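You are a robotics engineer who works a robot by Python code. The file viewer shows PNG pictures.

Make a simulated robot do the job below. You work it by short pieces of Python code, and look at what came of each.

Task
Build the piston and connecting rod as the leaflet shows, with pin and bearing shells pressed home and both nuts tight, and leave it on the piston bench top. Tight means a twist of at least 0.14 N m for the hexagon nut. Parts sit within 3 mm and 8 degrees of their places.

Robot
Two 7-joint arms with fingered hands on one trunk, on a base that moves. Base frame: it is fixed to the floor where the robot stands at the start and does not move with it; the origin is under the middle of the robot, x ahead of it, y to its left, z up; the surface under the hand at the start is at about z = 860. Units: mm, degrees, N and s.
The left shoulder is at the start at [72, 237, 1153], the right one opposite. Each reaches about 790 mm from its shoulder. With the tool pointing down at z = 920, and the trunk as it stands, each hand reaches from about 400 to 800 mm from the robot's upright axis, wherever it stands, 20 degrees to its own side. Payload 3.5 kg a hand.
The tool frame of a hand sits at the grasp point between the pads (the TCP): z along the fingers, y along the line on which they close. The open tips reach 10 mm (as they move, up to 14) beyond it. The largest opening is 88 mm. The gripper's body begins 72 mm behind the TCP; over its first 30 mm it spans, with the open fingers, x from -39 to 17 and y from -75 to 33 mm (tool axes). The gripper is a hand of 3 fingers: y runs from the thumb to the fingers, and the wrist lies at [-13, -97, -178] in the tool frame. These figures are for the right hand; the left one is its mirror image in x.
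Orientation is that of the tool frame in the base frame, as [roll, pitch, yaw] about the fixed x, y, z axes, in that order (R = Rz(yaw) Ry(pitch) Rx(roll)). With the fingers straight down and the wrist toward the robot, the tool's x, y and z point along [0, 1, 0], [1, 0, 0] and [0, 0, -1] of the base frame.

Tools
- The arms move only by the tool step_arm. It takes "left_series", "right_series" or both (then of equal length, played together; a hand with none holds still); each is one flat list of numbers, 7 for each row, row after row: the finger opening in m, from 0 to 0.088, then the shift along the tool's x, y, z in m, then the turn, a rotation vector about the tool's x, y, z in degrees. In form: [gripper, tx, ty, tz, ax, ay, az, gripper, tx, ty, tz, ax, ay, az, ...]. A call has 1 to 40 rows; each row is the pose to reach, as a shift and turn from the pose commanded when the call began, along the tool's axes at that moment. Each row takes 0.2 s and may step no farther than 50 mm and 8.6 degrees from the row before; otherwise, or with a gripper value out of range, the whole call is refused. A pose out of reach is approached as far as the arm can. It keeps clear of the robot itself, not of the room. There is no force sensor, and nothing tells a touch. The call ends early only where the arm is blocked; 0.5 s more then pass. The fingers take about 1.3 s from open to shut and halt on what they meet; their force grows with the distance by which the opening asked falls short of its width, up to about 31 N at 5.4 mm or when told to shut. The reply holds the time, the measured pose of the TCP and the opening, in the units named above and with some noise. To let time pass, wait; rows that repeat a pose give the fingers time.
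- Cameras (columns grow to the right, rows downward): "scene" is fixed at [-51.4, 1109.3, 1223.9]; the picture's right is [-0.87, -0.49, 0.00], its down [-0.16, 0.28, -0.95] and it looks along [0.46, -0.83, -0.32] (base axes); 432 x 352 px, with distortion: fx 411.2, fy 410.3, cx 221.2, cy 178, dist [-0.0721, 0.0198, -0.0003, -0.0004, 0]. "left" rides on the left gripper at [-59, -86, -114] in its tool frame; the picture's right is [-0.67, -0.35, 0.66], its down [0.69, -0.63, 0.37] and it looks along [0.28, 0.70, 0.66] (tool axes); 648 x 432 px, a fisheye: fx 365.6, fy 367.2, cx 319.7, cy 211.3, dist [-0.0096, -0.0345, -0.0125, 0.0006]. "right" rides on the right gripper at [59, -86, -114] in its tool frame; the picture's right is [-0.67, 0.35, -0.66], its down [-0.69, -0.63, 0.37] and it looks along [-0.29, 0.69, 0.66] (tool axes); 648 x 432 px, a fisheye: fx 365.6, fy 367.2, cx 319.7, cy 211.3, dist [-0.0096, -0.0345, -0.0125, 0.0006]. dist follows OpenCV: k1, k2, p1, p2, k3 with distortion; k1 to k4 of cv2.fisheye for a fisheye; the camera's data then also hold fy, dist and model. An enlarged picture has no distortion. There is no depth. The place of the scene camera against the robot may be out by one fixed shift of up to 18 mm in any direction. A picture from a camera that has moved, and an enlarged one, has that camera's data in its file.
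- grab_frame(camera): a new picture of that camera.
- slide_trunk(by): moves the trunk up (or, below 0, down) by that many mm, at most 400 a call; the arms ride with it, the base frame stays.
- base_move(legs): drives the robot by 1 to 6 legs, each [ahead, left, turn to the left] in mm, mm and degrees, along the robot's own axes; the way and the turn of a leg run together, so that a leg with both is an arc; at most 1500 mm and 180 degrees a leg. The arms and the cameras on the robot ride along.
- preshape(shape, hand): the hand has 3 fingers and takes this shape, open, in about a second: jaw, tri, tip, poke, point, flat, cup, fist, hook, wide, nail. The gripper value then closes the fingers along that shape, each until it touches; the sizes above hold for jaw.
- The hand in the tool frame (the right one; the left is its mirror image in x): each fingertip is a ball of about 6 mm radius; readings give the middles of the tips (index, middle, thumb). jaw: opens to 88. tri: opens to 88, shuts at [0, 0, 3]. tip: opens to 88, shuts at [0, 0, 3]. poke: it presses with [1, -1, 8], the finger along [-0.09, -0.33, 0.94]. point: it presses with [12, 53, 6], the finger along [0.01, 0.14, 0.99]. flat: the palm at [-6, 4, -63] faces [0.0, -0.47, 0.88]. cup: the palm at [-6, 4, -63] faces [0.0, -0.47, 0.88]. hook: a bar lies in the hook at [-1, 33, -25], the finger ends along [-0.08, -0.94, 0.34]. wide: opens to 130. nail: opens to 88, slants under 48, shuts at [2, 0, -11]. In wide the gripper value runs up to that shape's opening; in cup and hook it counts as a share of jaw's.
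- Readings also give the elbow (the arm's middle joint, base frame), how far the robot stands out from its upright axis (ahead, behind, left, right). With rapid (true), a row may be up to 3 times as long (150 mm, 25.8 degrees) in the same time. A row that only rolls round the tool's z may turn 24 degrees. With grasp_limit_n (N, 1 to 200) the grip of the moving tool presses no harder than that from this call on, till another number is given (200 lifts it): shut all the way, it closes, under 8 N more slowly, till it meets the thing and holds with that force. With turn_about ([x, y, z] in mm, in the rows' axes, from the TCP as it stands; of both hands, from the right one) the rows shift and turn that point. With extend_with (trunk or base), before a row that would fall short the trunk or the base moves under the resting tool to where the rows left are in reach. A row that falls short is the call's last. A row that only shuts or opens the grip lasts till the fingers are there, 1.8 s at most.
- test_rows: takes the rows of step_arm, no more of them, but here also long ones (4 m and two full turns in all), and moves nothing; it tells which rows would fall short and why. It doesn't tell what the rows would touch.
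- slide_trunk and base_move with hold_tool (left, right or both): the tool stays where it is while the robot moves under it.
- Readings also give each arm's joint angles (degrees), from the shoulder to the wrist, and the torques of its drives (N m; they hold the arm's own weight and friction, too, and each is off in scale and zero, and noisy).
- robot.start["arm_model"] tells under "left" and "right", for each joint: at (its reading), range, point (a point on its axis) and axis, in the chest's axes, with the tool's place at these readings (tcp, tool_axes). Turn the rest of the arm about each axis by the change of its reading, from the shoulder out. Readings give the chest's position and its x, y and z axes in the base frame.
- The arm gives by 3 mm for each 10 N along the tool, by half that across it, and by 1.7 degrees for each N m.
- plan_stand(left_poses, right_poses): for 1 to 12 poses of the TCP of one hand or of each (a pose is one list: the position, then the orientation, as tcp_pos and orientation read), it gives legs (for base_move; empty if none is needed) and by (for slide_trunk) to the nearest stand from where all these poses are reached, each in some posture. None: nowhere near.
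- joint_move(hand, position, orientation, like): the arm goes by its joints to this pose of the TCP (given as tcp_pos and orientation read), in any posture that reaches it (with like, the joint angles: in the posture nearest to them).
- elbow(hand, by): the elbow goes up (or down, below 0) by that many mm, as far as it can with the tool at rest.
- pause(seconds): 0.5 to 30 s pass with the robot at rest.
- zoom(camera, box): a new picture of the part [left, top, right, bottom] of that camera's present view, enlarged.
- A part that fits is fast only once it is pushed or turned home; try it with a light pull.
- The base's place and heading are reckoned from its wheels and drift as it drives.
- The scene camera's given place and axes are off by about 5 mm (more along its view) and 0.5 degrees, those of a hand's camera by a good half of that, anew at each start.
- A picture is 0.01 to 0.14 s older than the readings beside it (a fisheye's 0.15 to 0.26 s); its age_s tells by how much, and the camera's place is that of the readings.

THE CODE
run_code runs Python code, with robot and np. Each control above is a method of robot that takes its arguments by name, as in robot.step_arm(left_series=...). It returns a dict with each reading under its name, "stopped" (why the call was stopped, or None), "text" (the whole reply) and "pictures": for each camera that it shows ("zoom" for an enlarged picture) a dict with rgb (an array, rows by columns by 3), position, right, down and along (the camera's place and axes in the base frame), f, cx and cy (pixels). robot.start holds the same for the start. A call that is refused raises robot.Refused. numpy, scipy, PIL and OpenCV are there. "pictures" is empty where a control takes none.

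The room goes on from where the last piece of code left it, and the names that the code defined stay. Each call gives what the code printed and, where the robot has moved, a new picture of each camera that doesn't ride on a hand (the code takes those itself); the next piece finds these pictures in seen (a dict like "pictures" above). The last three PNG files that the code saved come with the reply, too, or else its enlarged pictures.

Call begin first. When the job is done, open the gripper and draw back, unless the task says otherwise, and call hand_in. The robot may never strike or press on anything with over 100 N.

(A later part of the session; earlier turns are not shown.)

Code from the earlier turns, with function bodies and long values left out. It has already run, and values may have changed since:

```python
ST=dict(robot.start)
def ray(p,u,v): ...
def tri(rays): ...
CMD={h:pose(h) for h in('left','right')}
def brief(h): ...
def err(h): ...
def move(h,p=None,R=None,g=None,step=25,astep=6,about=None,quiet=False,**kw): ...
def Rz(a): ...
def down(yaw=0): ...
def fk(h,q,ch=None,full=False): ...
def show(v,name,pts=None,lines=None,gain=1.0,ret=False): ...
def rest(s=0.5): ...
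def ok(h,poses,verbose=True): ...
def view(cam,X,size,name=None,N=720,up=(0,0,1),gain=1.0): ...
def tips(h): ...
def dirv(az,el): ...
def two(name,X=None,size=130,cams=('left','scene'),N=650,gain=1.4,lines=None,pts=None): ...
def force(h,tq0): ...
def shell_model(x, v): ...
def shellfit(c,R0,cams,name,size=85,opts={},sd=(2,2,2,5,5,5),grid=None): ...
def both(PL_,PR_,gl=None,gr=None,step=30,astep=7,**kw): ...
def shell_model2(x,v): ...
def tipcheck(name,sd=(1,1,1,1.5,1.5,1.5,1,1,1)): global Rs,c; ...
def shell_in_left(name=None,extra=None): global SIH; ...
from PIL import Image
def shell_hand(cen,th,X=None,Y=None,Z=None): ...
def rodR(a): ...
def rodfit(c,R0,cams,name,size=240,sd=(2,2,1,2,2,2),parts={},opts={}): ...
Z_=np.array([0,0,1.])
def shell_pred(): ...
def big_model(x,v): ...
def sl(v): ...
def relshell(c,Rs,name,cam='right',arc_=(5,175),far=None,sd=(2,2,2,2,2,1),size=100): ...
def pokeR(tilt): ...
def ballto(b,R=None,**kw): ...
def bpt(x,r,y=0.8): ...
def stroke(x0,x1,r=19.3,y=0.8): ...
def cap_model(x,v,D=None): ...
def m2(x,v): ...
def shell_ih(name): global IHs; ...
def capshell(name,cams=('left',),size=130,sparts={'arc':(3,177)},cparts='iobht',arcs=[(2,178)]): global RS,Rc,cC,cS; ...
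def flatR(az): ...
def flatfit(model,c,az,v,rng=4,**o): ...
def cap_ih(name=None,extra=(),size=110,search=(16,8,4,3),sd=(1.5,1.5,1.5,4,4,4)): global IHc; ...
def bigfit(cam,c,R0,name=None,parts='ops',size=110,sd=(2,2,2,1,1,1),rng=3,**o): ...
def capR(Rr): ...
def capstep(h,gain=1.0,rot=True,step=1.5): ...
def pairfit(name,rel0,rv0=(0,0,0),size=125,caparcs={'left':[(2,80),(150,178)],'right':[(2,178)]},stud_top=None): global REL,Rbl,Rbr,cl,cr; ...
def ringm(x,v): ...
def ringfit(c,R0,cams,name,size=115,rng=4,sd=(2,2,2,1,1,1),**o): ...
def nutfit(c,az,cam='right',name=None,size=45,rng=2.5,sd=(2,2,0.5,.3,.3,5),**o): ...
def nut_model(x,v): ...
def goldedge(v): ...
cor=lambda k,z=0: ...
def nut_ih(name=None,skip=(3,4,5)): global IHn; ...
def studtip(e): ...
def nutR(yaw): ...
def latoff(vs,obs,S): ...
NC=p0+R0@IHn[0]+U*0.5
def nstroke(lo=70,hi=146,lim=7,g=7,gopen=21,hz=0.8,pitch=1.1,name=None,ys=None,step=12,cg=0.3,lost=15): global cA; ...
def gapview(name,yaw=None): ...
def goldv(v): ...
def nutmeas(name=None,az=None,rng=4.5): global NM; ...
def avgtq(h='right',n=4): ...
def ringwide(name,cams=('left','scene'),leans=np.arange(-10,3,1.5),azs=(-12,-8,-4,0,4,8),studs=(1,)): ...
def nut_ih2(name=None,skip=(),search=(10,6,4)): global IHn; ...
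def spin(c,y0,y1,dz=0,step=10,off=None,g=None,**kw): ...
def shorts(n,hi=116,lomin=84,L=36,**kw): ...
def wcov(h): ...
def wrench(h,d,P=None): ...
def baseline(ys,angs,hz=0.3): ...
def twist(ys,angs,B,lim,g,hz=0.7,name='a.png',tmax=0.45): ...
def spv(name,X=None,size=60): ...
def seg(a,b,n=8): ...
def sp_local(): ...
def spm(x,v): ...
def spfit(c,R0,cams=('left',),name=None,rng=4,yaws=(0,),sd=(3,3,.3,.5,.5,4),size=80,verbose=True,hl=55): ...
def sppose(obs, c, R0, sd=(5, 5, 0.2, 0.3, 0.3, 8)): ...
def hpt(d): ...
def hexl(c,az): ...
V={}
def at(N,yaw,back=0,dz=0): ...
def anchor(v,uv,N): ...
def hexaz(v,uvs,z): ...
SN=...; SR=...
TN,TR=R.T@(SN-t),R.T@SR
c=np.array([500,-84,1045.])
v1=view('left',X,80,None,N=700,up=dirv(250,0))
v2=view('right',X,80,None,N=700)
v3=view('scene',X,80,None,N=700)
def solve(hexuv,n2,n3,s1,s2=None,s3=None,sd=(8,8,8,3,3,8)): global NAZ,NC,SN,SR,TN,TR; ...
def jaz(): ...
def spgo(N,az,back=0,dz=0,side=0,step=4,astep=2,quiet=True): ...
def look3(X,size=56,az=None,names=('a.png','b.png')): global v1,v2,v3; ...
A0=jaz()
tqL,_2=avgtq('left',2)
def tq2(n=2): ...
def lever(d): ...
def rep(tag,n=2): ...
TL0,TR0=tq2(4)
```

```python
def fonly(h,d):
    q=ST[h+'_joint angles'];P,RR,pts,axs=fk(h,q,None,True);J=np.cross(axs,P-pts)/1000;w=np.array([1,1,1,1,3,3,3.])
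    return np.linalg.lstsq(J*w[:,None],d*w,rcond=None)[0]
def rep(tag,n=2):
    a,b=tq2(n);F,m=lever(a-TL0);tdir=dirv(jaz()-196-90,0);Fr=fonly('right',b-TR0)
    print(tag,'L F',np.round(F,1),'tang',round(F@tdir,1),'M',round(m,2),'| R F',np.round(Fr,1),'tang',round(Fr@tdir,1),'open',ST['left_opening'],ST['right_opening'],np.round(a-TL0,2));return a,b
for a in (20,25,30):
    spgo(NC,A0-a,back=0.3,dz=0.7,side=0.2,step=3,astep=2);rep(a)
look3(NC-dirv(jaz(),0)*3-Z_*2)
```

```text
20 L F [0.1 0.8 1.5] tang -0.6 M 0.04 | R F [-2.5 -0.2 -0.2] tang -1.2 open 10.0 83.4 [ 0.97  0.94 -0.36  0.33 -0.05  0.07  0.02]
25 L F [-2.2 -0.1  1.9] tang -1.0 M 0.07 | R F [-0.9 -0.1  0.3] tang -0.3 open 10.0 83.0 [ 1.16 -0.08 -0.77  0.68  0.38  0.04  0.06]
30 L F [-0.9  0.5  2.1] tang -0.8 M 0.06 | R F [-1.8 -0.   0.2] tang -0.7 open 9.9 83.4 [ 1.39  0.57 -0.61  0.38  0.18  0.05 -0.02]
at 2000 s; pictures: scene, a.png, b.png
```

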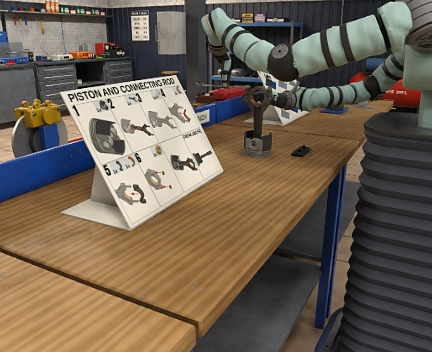

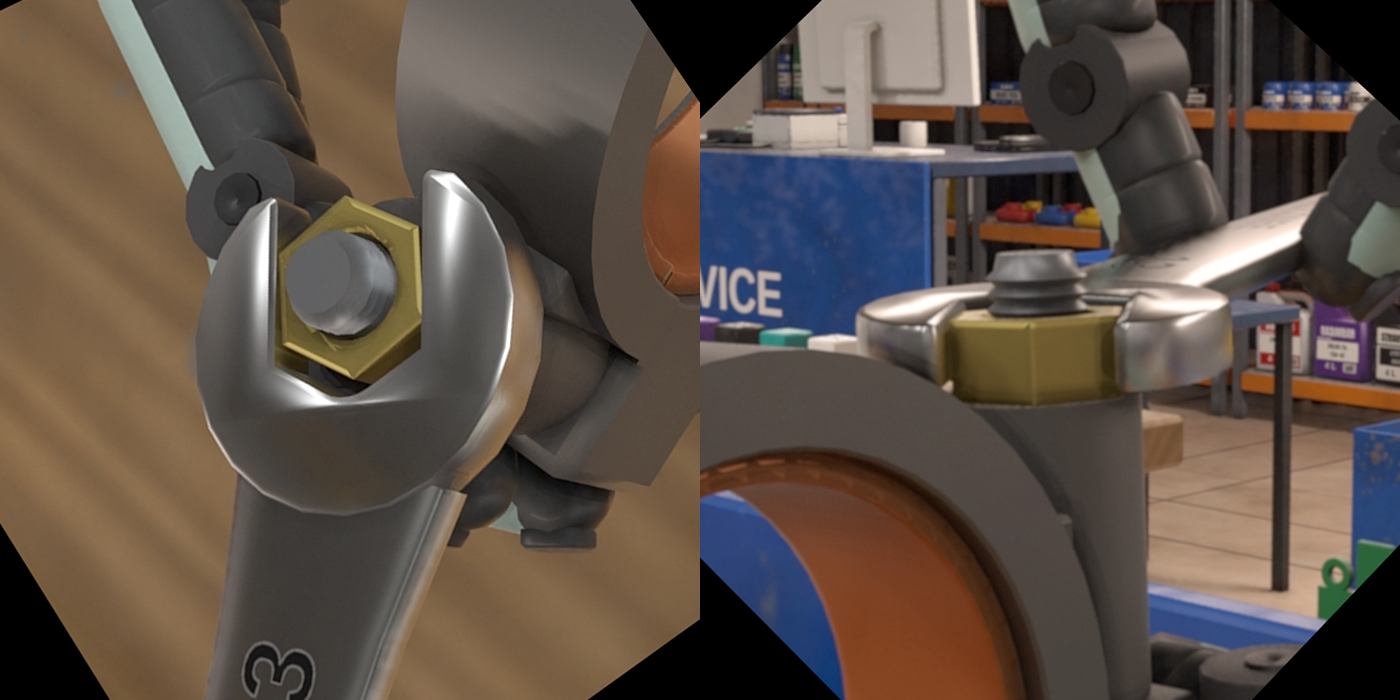

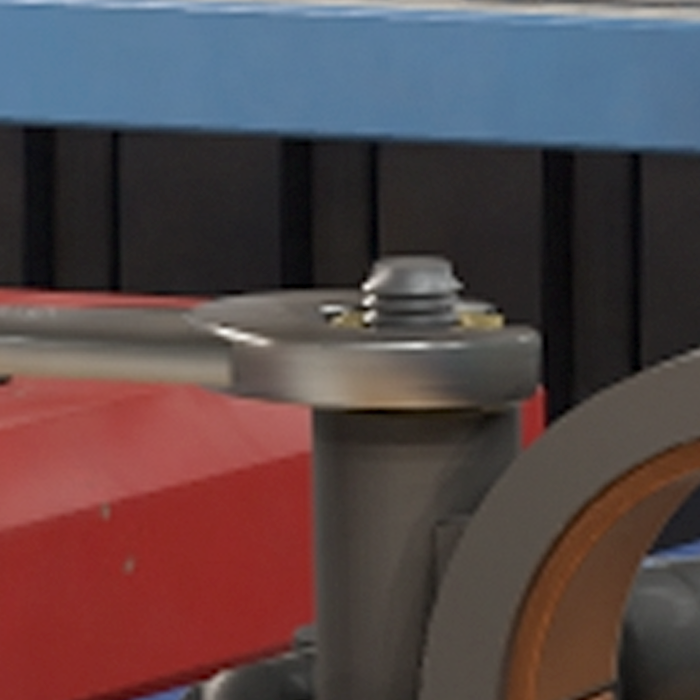

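```python
print(ok('left',[(NC+dirv(-80+90,0)*70,down(-80))]))
for a in (35,40,45):
    spgo(NC,A0-a,back=0.3,dz=0.7,side=0.2,step=3,astep=2);rep(a,3)
look3(NC-dirv(jaz(),0)*3-Z_*2);print(brief('left'),err('left'))
```

```text
True
35 L F [-0.8  1.   3. ] tang -1.2 M 0.08 | R F [-2.6 -0.9  0.5] tang 0.1 open 9.9 83.3 [ 1.95  0.83 -0.6   0.56  0.15  0.04  0.01]
40 L F [-0.5  0.6  3.2] tang -0.7 M 0.05 | R F [-3.  -0.2  0.4] tang -0.5 open 9.9 83.3 [ 2.3   0.72 -0.96  0.63  0.21  0.1  -0.02]
45 L F [-1.4  0.1  3.3] tang -0.3 M 0.02 | R F [-1.5  0.1  0.8] tang -0.3 open 9.9 83.2 [ 2.51  0.1  -1.28  0.66  0.37  0.08 -0.05]
left: [605.2, -65.0, 1082.5] [179.8, 0.1, 7.5] open 9.9 q [73.1, 16.2, -18.2, 41.8, 101.5, -105.7, -25.5] (array([ 0.2,  0.1, -0.1]), array([-0.2,  0.1,  0. ]))
at 2007 s; pictures: scene, a.png, b.png
```

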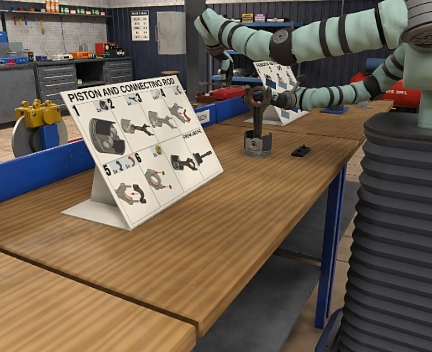

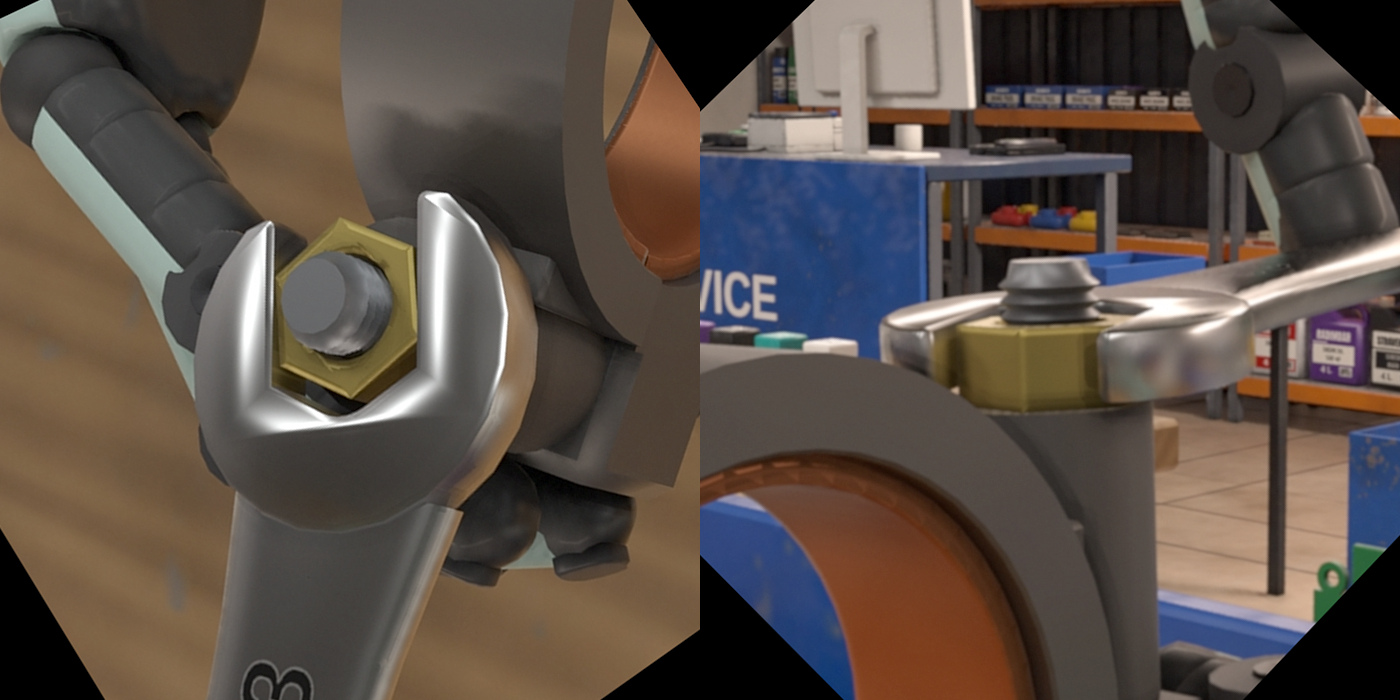

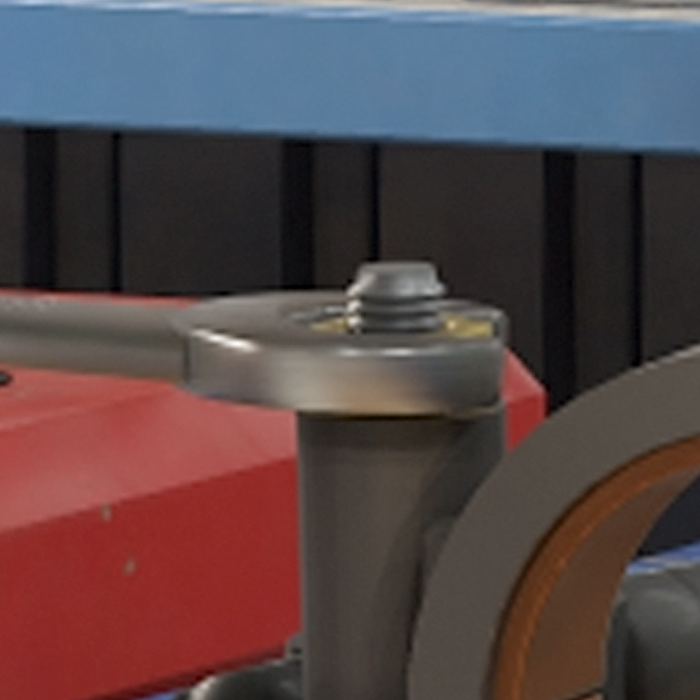

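```python
spgo(NC,A0-42,back=0.3,dz=0.9,side=0.2,step=3,astep=2)
spgo(NC,A0-42,back=24,dz=1.2,side=0.2,step=4)
spgo(NC,A0-42+30,back=26,dz=1.2,step=12,astep=5)
spgo(NC,A0-42+60,back=22,dz=1.2,step=12,astep=5);rest(0.5)
look3(NC-dirv(jaz(),0)*11-Z_*2,size=60)
vn=view('right',NC-Z_*3,36,None,N=600)
Image.fromarray(np.hstack([show(V['f','right'],None,gain=1.3,ret=True),show(vn,None,gain=1.3,ret=True)])).save('c.png');print(jaz(),brief('left'))
```

```text
267.56434051618226 left: [553.8, 10.7, 1083.1] [-179.9, 0.0, 70.4] open 9.4 q [50.8, 31.8, -24.2, 96.5, 74.0, -106.7, 56.2]
at 2014 s; pictures: scene, a.png, b.png, c.png
```

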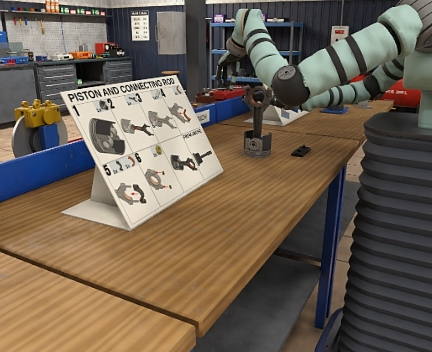

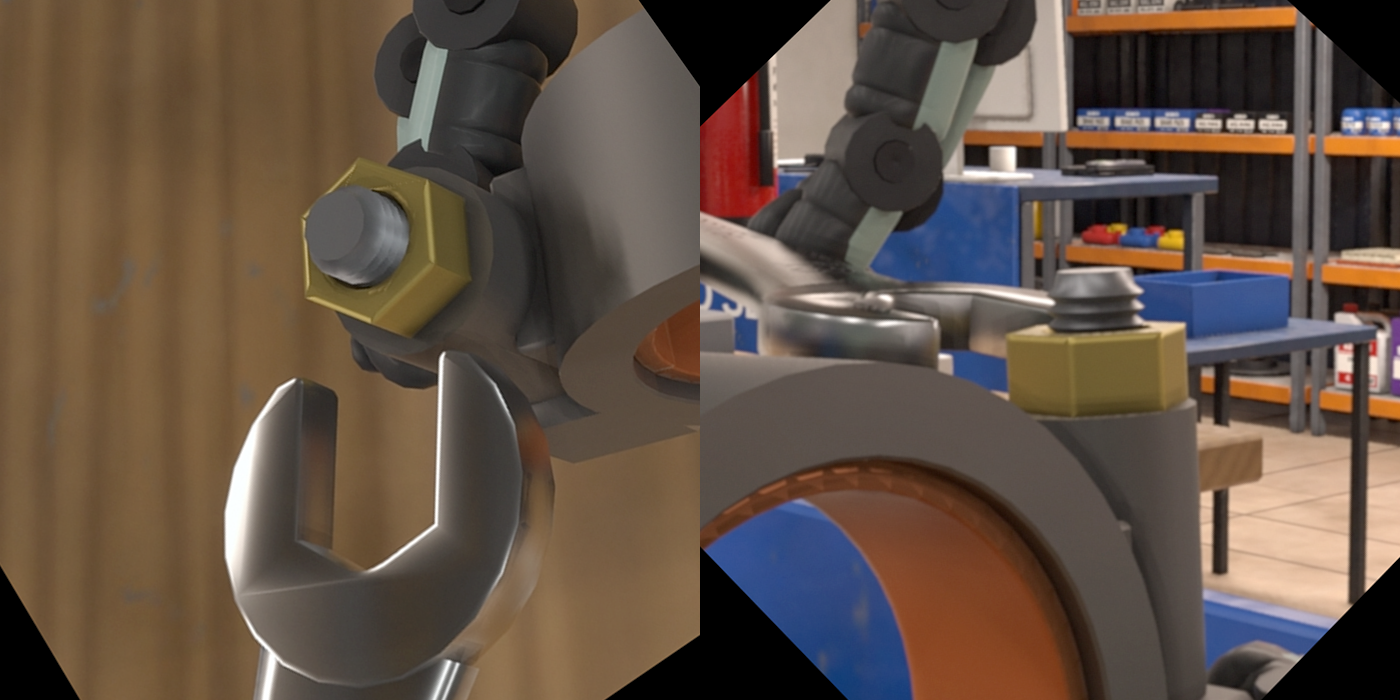

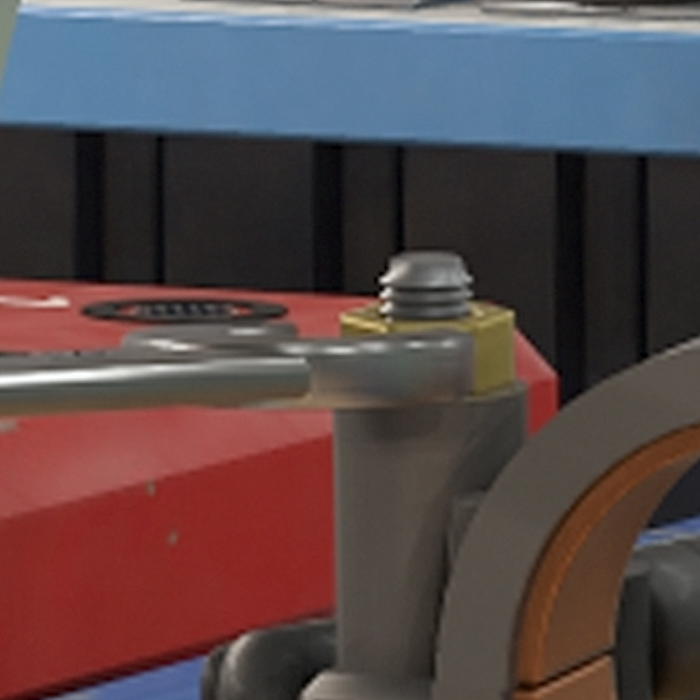

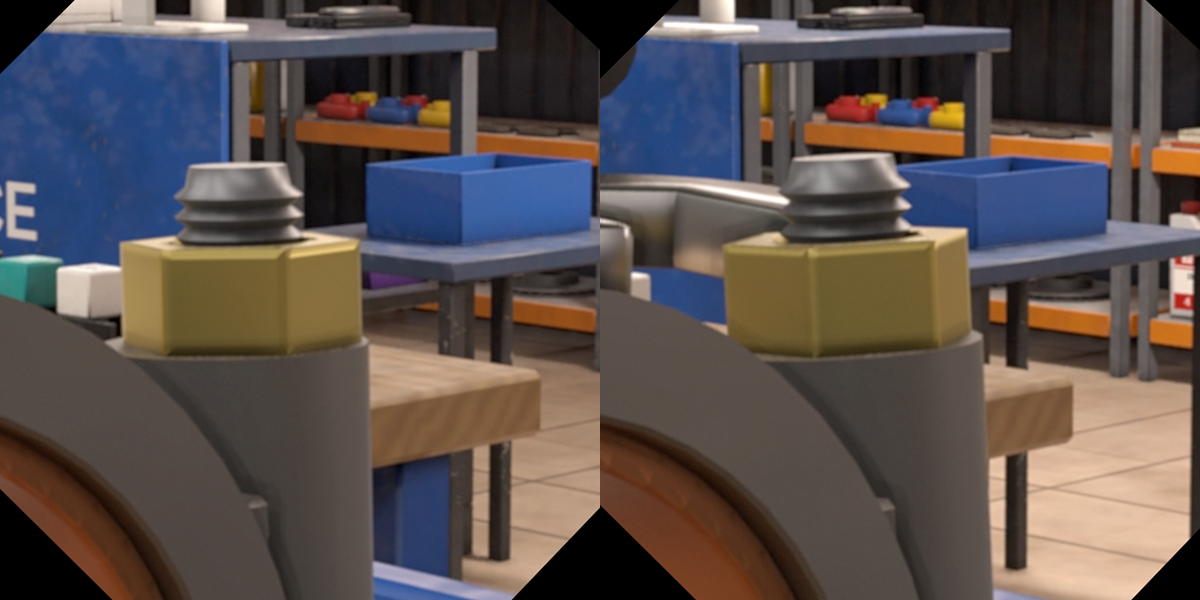

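```python
solve([(358,160),(427,179),(431,262),(375,321),(308,298),(304,214)],(398,331),(428,312),[(297,541),(298,379),(437,526),(442,353),(363,572)],[None,None,None,(236,320),None],[None,None,None,(468,341),None])
A0=NAZ+240;spgo(NC,A0,back=17,dz=0.9);rest(0.5)
look3(NC-dirv(jaz(),0)*9-Z_*2)
vs=two('c.png',c,150,cams=('left','scene'),N=700,gain=1.5,pts=tips('right'))
```

```text
N [ 533.41  -54.9  1080.48] jaw az 266.9 normal [-0.04 -0.07  1.  ] rms 0.66
nut [ 533.36  -76.48 1079.36] [0.6 0.5 0.1] az 31.5 nut in spanner frame [21.55  1.12 -1.12]
at 2016 s; pictures: scene, a.png, b.png, c.png
```

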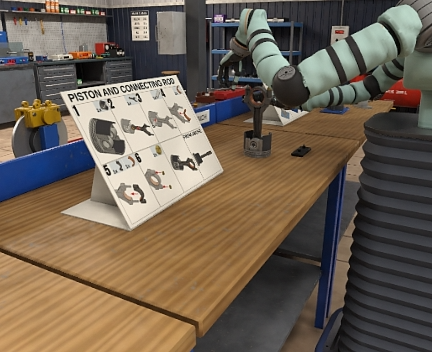

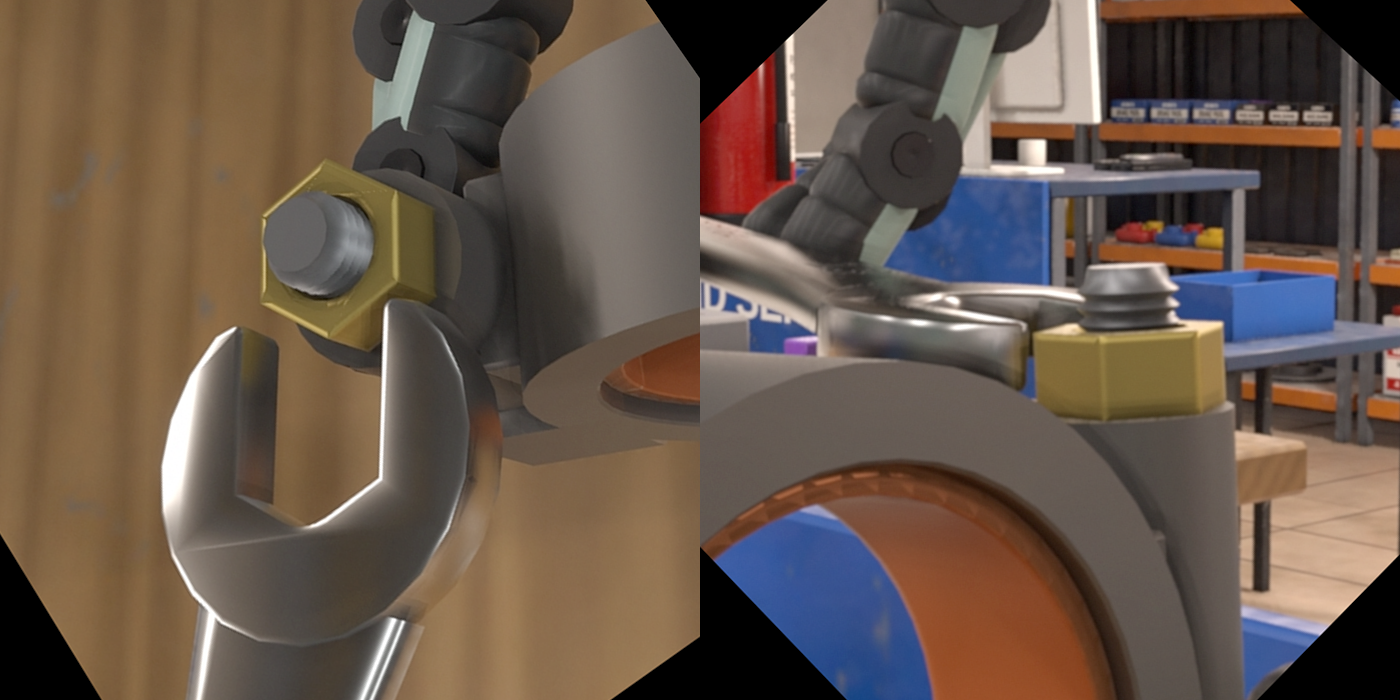

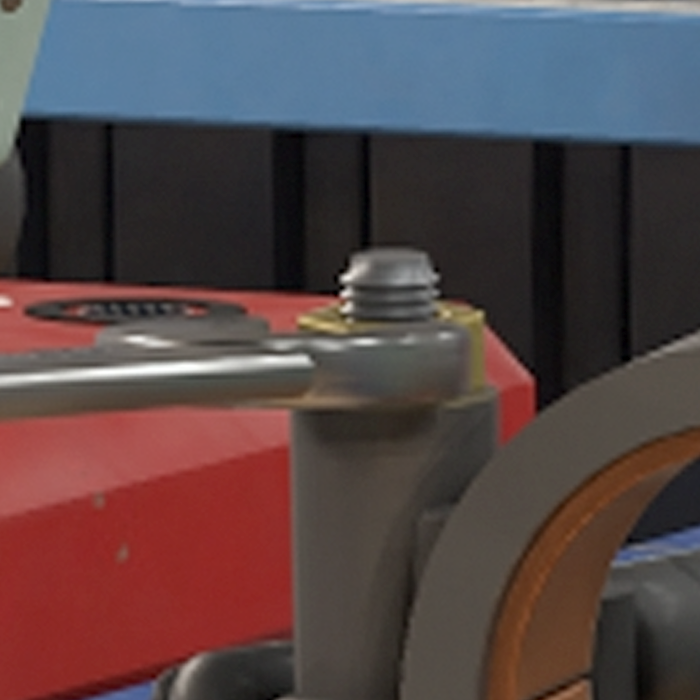

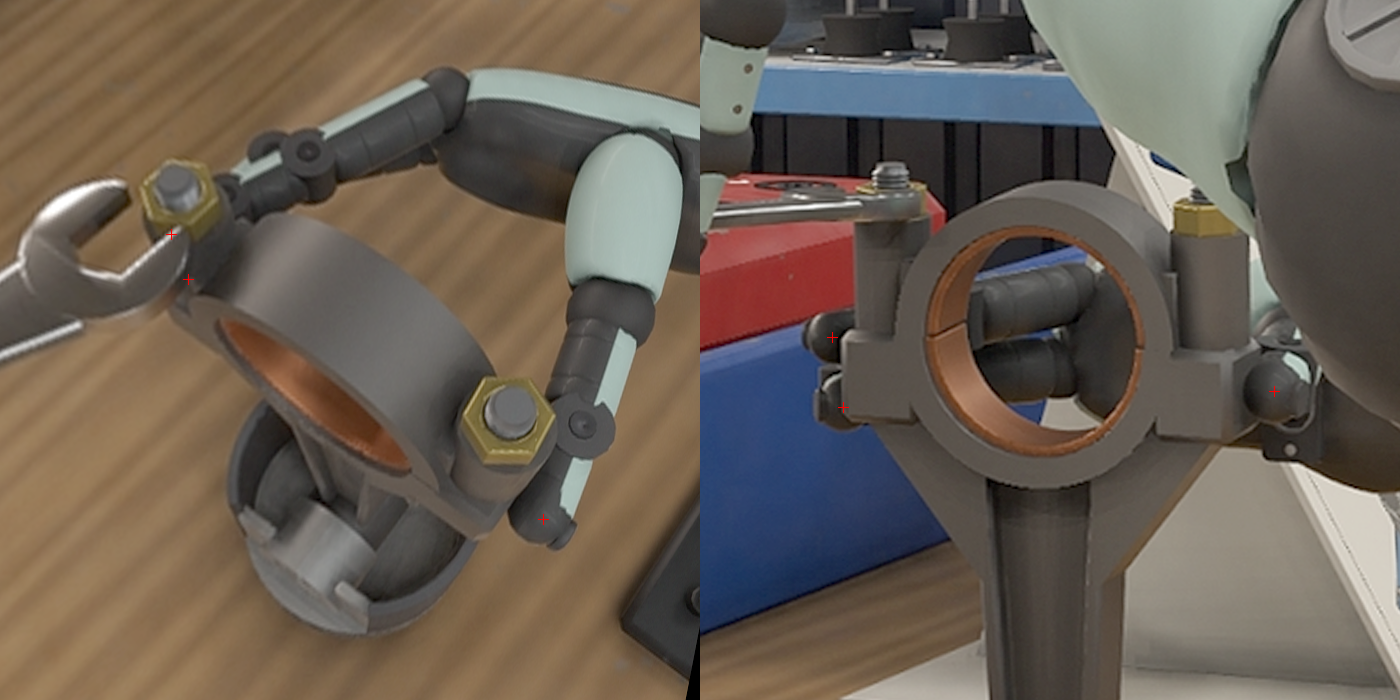

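```python
TN=TN+CMD['left'][1].T@dirv(A0+90,0)*1.0
spgo(NC,A0,back=15,dz=0.9);tqL,_2=avgtq('left',1)
for b in (8,0.5):
    spgo(NC,A0,back=b,dz=0.9,step=2);rest(0.5);print(b,force('left',tqL),ST['left_opening'])
look3(NC-dirv(jaz(),0)*3-Z_*2)
```

```text
8 [ 0.03  0.2  -0.17] 9.4
0.5 [-0.33 -2.07 -0.21] 9.0
at 2021 s; pictures: scene, a.png, b.png
```

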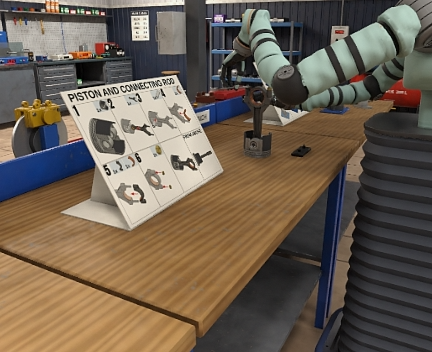

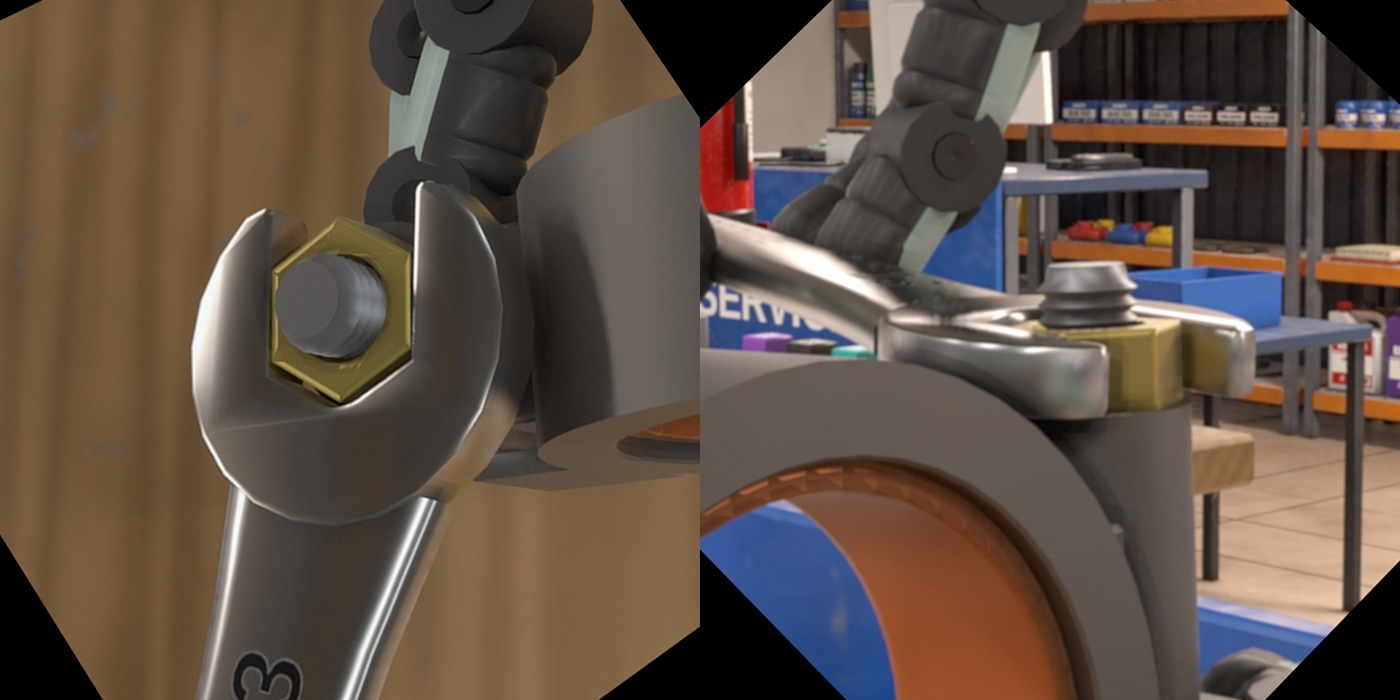

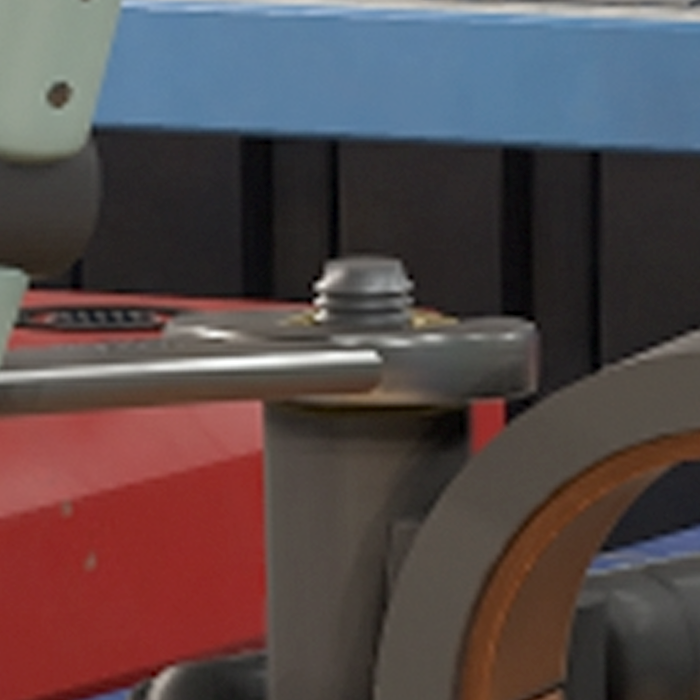

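```python
spgo(NC,A0,back=1.2,dz=0.9,step=2);TL0,TR0=tq2(3)
for a in (8,16,24):
    spgo(NC,A0-a,back=1.2,dz=0.9,step=3,astep=2);ta,tb=rep(a,2)
    if lever(ta-TL0)[1]<-0.25: break
look3(NC-dirv(jaz(),0)*3-Z_*2)
```

```text
8 L F [1.7 0.3 0.3] tang 1.4 M -0.1 | R F [-2.1 -0.7  0.2] tang -1.7 open 9.1 82.0 [ 0.28  0.65  0.29 -0.09 -0.29  0.05  0.01]
16 L F [ 0.4 -0.8  0.7] tang 0.8 M -0.05 | R F [-0.9  0.6  0.5] tang -1.1 open 9.1 81.9 [ 0.63 -0.1   0.    0.16  0.09  0.24  0.02]
24 L F [ 0.1 -1.   1.9] tang 0.7 M -0.05 | R F [-1.3  0.7  0.9] tang -1.5 open 10.6 82.0 [ 1.4  -0.01 -0.07  0.6   0.18  0.37  0.02]
at 2029 s; pictures: scene, a.png, b.png
```

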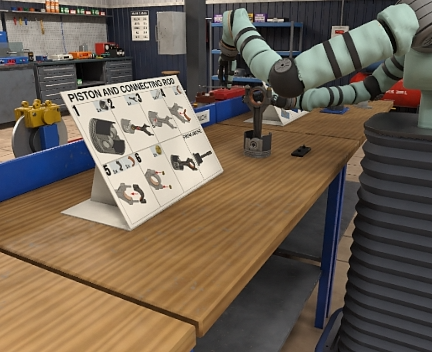

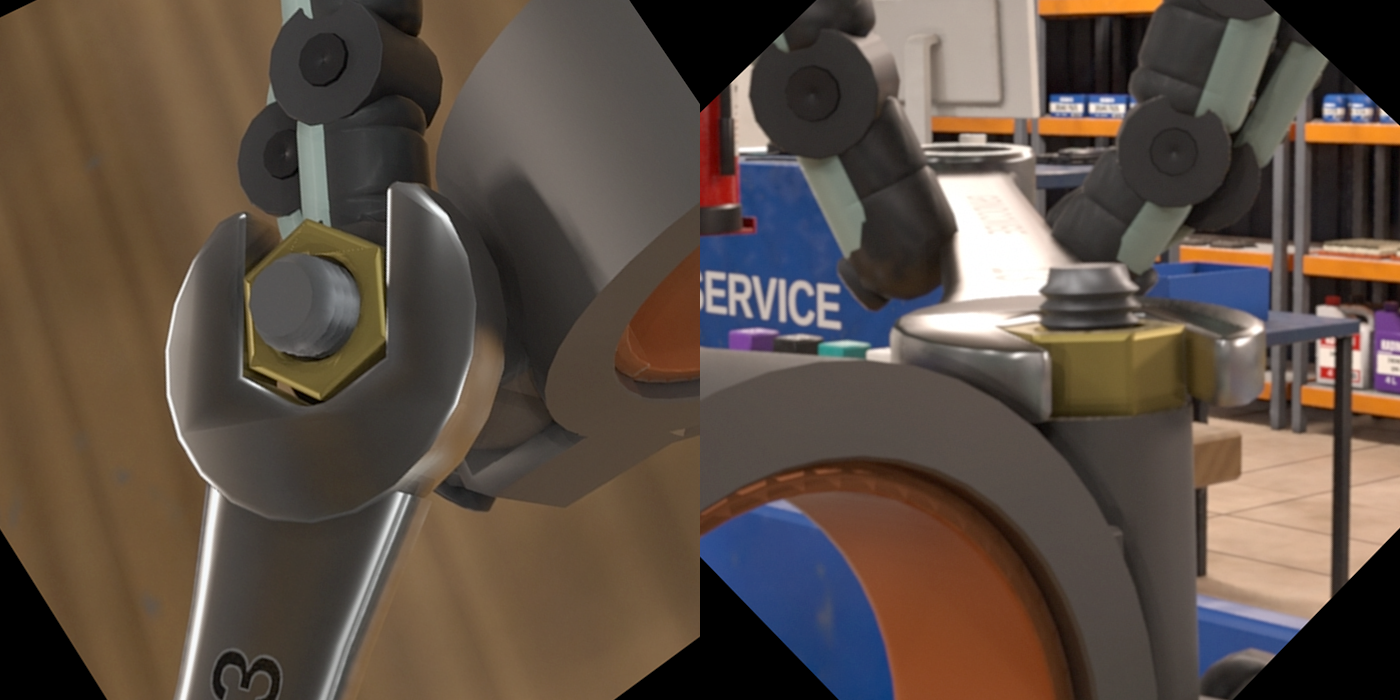

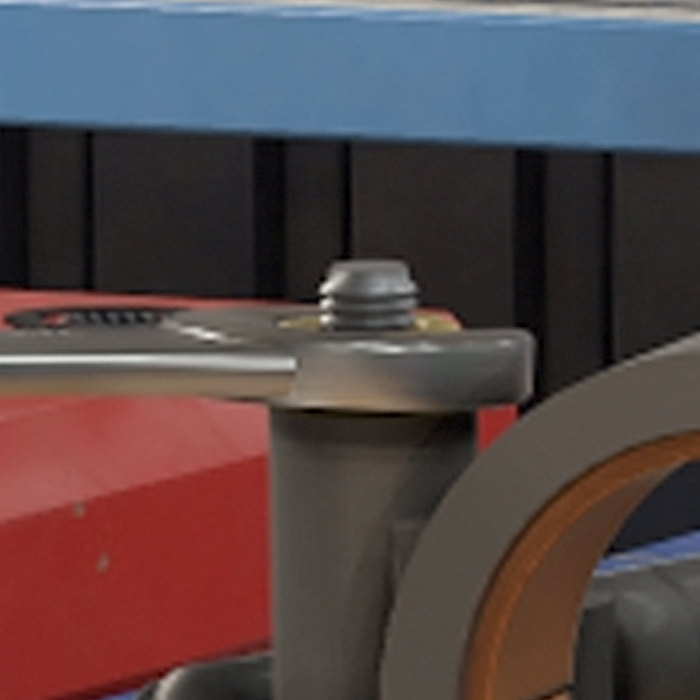

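```python
for a in (32,40,48):
    spgo(NC,A0-a,back=1.2,dz=0.9,step=3,astep=2);ta,tb=rep(a,2)
    if lever(ta-TL0)[1]<-0.25: break
look3(NC-dirv(jaz(),0)*3-Z_*2)
```

```text
32 L F [ 0.4 -1.1  2.1] tang 1.1 M -0.07 | R F [-1.6  1.2  0.7] tang -2.0 open 10.7 81.9 [ 1.8  -0.13 -0.28  0.54  0.2   0.37  0.02]
40 L F [-0.2 -1.6  2.3] tang 1.2 M -0.08 | R F [-1.9  1.4  0.6] tang -2.3 open 10.7 81.9 [ 2.06 -0.4  -0.66  0.67  0.42  0.43 -0.01]
48 L F [-0.2 -1.9  3. ] tang 1.6 M -0.1 | R F [-1.2  2.6  0.7] tang -2.9 open 10.7 82.3 [ 2.8  -0.7  -0.77  0.86  0.49  0.46 -0.02]
at 2035 s; pictures: scene, a.png, b.png
```

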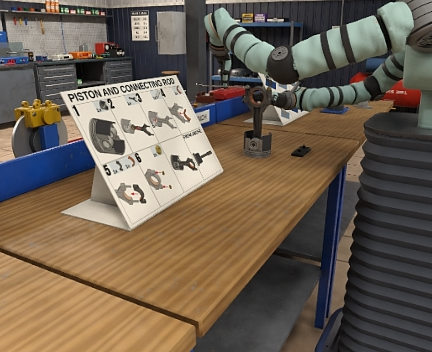

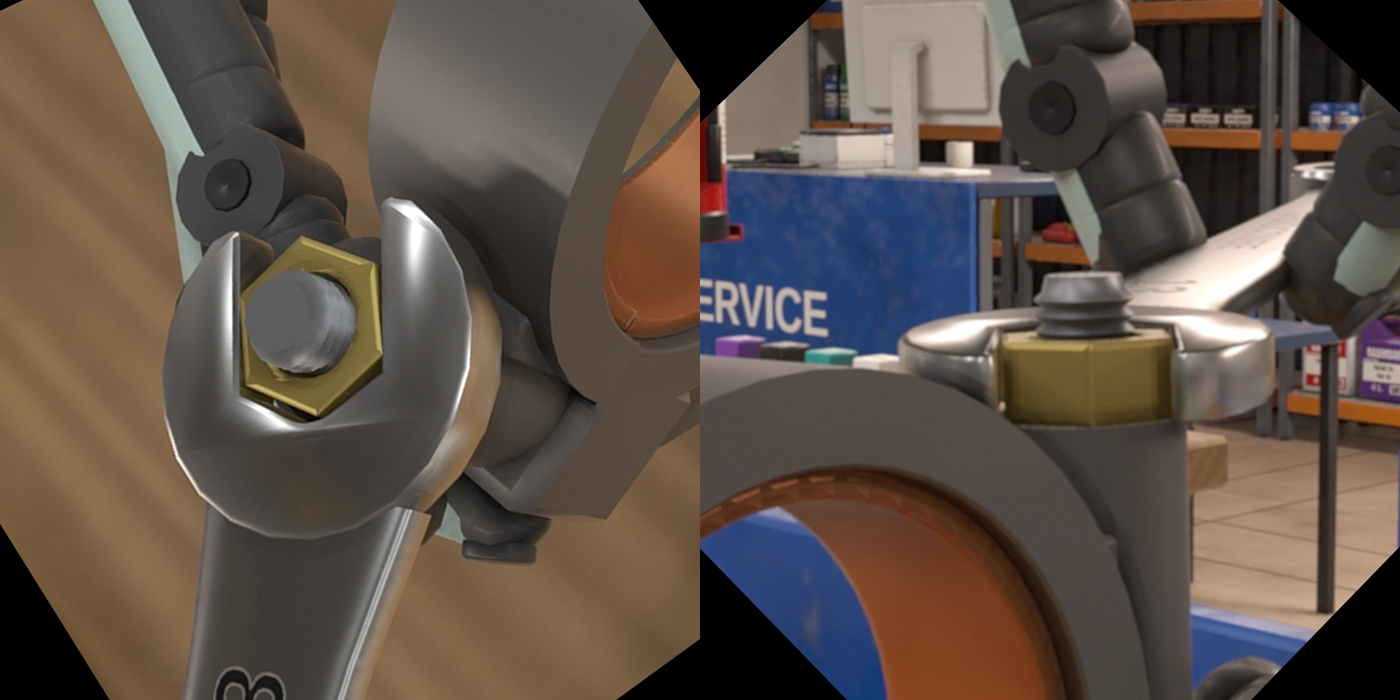

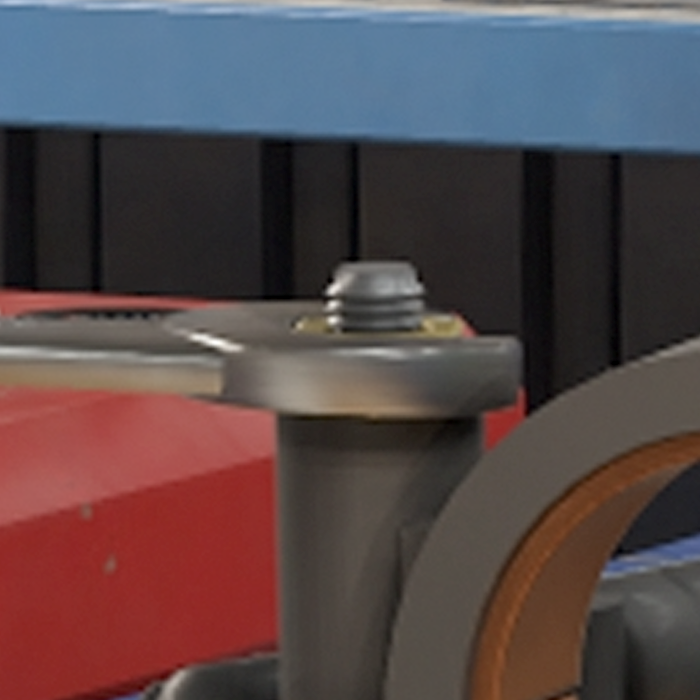

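```python
for a in (56,64):
    spgo(NC,A0-a,back=1.2,dz=0.9,step=3,astep=2);ta,tb=rep(a,3)
look3(NC-dirv(jaz(),0)*3-Z_*2);vload=v1
ta,tb=tq2(3);print(brief('left'),err('left'))
spgo(NC,A0-56.5,back=1.2,dz=0.9,step=3,astep=2);tc,td=tq2(5)
tdir=dirv(A0-62-196-90,0)
F=fonly('left',ta-tc);Fr=fonly('right',tb-td);print('left',F,F@tdir,'right',Fr,Fr@tdir,'lever',np.linalg.norm(TN[:2]))
v1=view('left',NC-dirv(jaz(),0)*3-Z_*2,56,'c.png',N=700,up=dirv(jaz(),0),gain=1.3)
```

```text
56 L F [-1.7 -2.3  3.9] tang 1.6 M -0.1 | R F [-1.4  2.6  0.7] tang -3.0 open 10.2 82.4 [ 3.16 -1.14 -0.8   1.2   0.83  0.5   0.01]
64 L F [-2.  -2.5  4.2] tang 2.1 M -0.13 | R F [-1.3  3.1  0.5] tang -3.3 open 10.2 82.4 [ 3.35 -1.25 -1.26  1.35  0.94  0.5   0.  ]
left: [601.9, -60.4, 1082.8] [-179.9, 0.2, 11.2] open 10.2 q [70.6, 18.3, -20.5, 48.1, 101.5, -104.1, -19.9] (array([-0.1,  0.8, -0. ]), array([0.1, 0.2, 0.1]))
left [-0.41 -4.35  0.09] 4.136582627934679 right [-1.11  4.34  0.61] -4.478942924731404 lever 69.12181149945914
at 2046 s; pictures: scene, a.png, b.png, c.png
```

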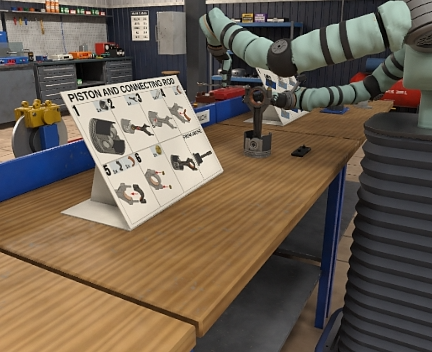

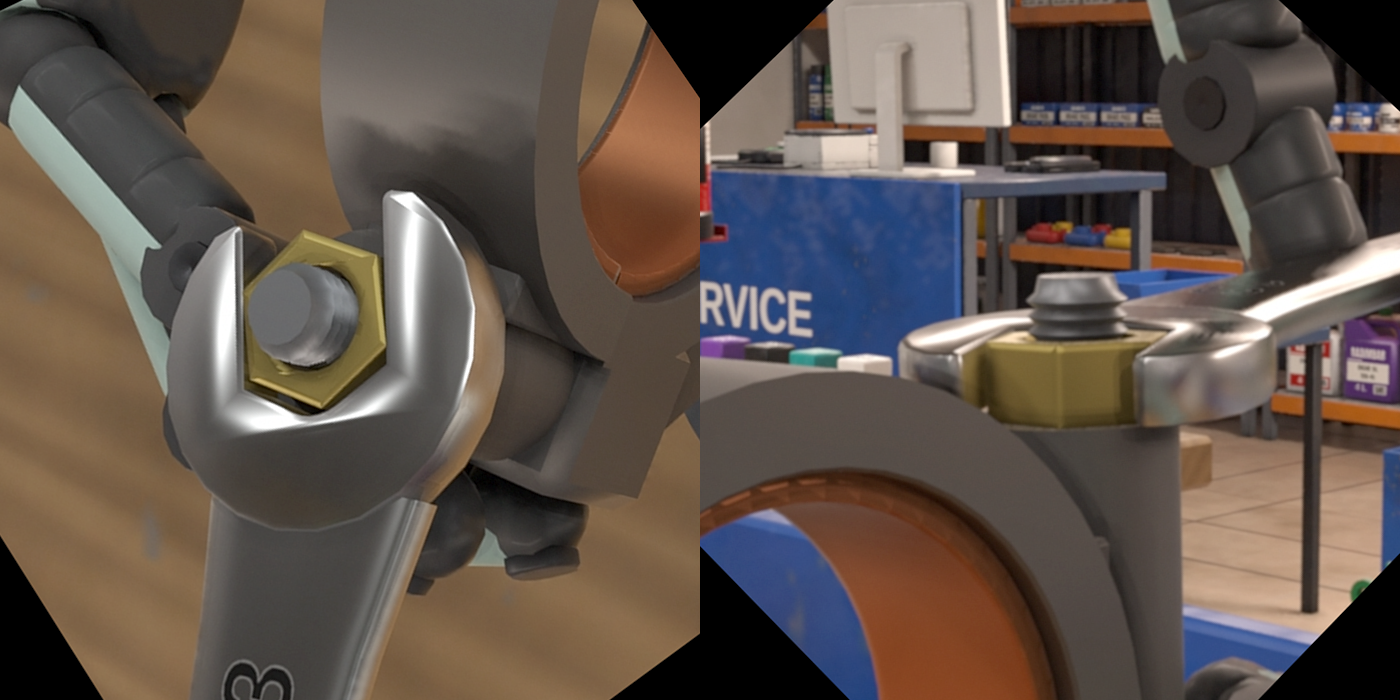

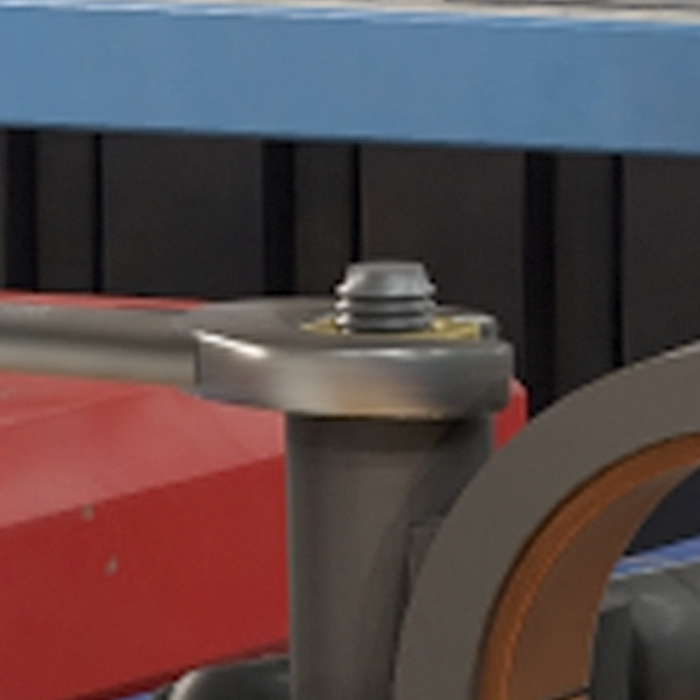

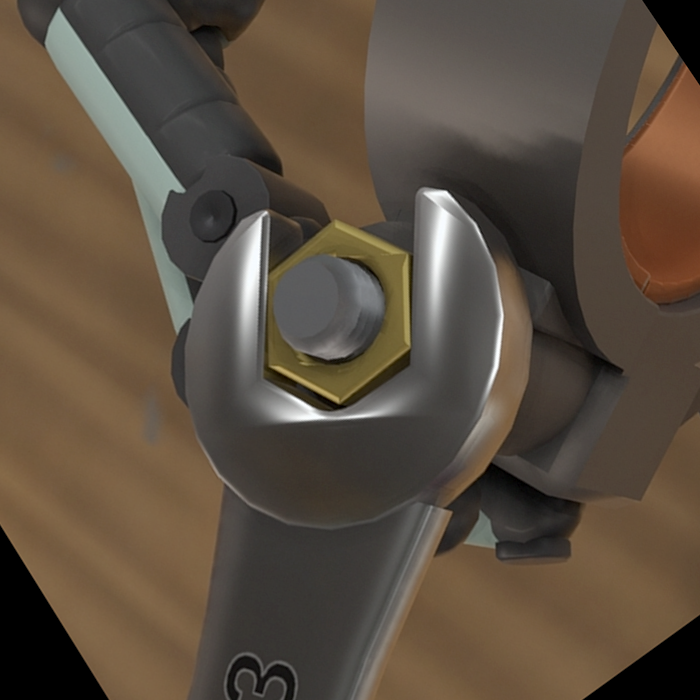

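```python
spgo(NC,A0-64,back=1.2,dz=0.9,step=3,astep=2)
spgo(NC,A0-71,back=1.2,dz=0.9,step=3,astep=1.5);ta,tb=rep(71,4);print(brief('left'),err('left'))
spgo(NC,A0-64.5,back=1.2,dz=0.9,step=3,astep=2);tc,td=rep('released',3)
spgo(NC,A0-64.5,back=25,dz=1.3,step=4);te,tf=rep('off',4)
tdir=dirv(A0-71-196-90,0);Fr=fonly('right',tb-tf);print('right loaded - free',Fr,Fr@tdir)
look3(NC-dirv(jaz(),0)*11-Z_*2,size=60)
vs=two('c.png',c,150,cams=('left','scene'),N=700,gain=1.5,pts=tips('right'))
```

```text
71 L F [-3.4 -3.3  4.7] tang 3.0 M -0.2 | R F [-0.   3.5  0.5] tang -3.5 open 11.2 82.4 [ 3.69 -1.98 -1.73  1.46  1.26  0.48  0.03]
left: [605.9, -67.8, 1082.5] [-179.8, 0.2, 3.8] open 11.2 q [75.5, 15.5, -19.5, 37.1, 103.9, -106.7, -29.6] (array([ 2.6,  1.9, -0.3]), array([ 0.2,  0.2, -0.3]))
released L F [-2.9 -0.1  4.4] tang -0.4 M 0.03 | R F [ 0.6 -0.   0.8] tang 0.1 open 10.8 82.4 [ 2.99 -0.12 -1.36  0.96  0.66  0.1   0.  ]
off L F [-2.4  2.5  5.7] tang -2.9 M 0.27 | R F [-0.6 -1.9  0.8] tang 1.8 open 9.2 82.1 [ 3.24  1.78 -1.94  1.02  0.3  -0.15 -0.04]
right loaded - free [ 0.57  5.42 -0.25] -5.358775446819333
at 2057 s; pictures: scene, a.png, b.png, c.png
```

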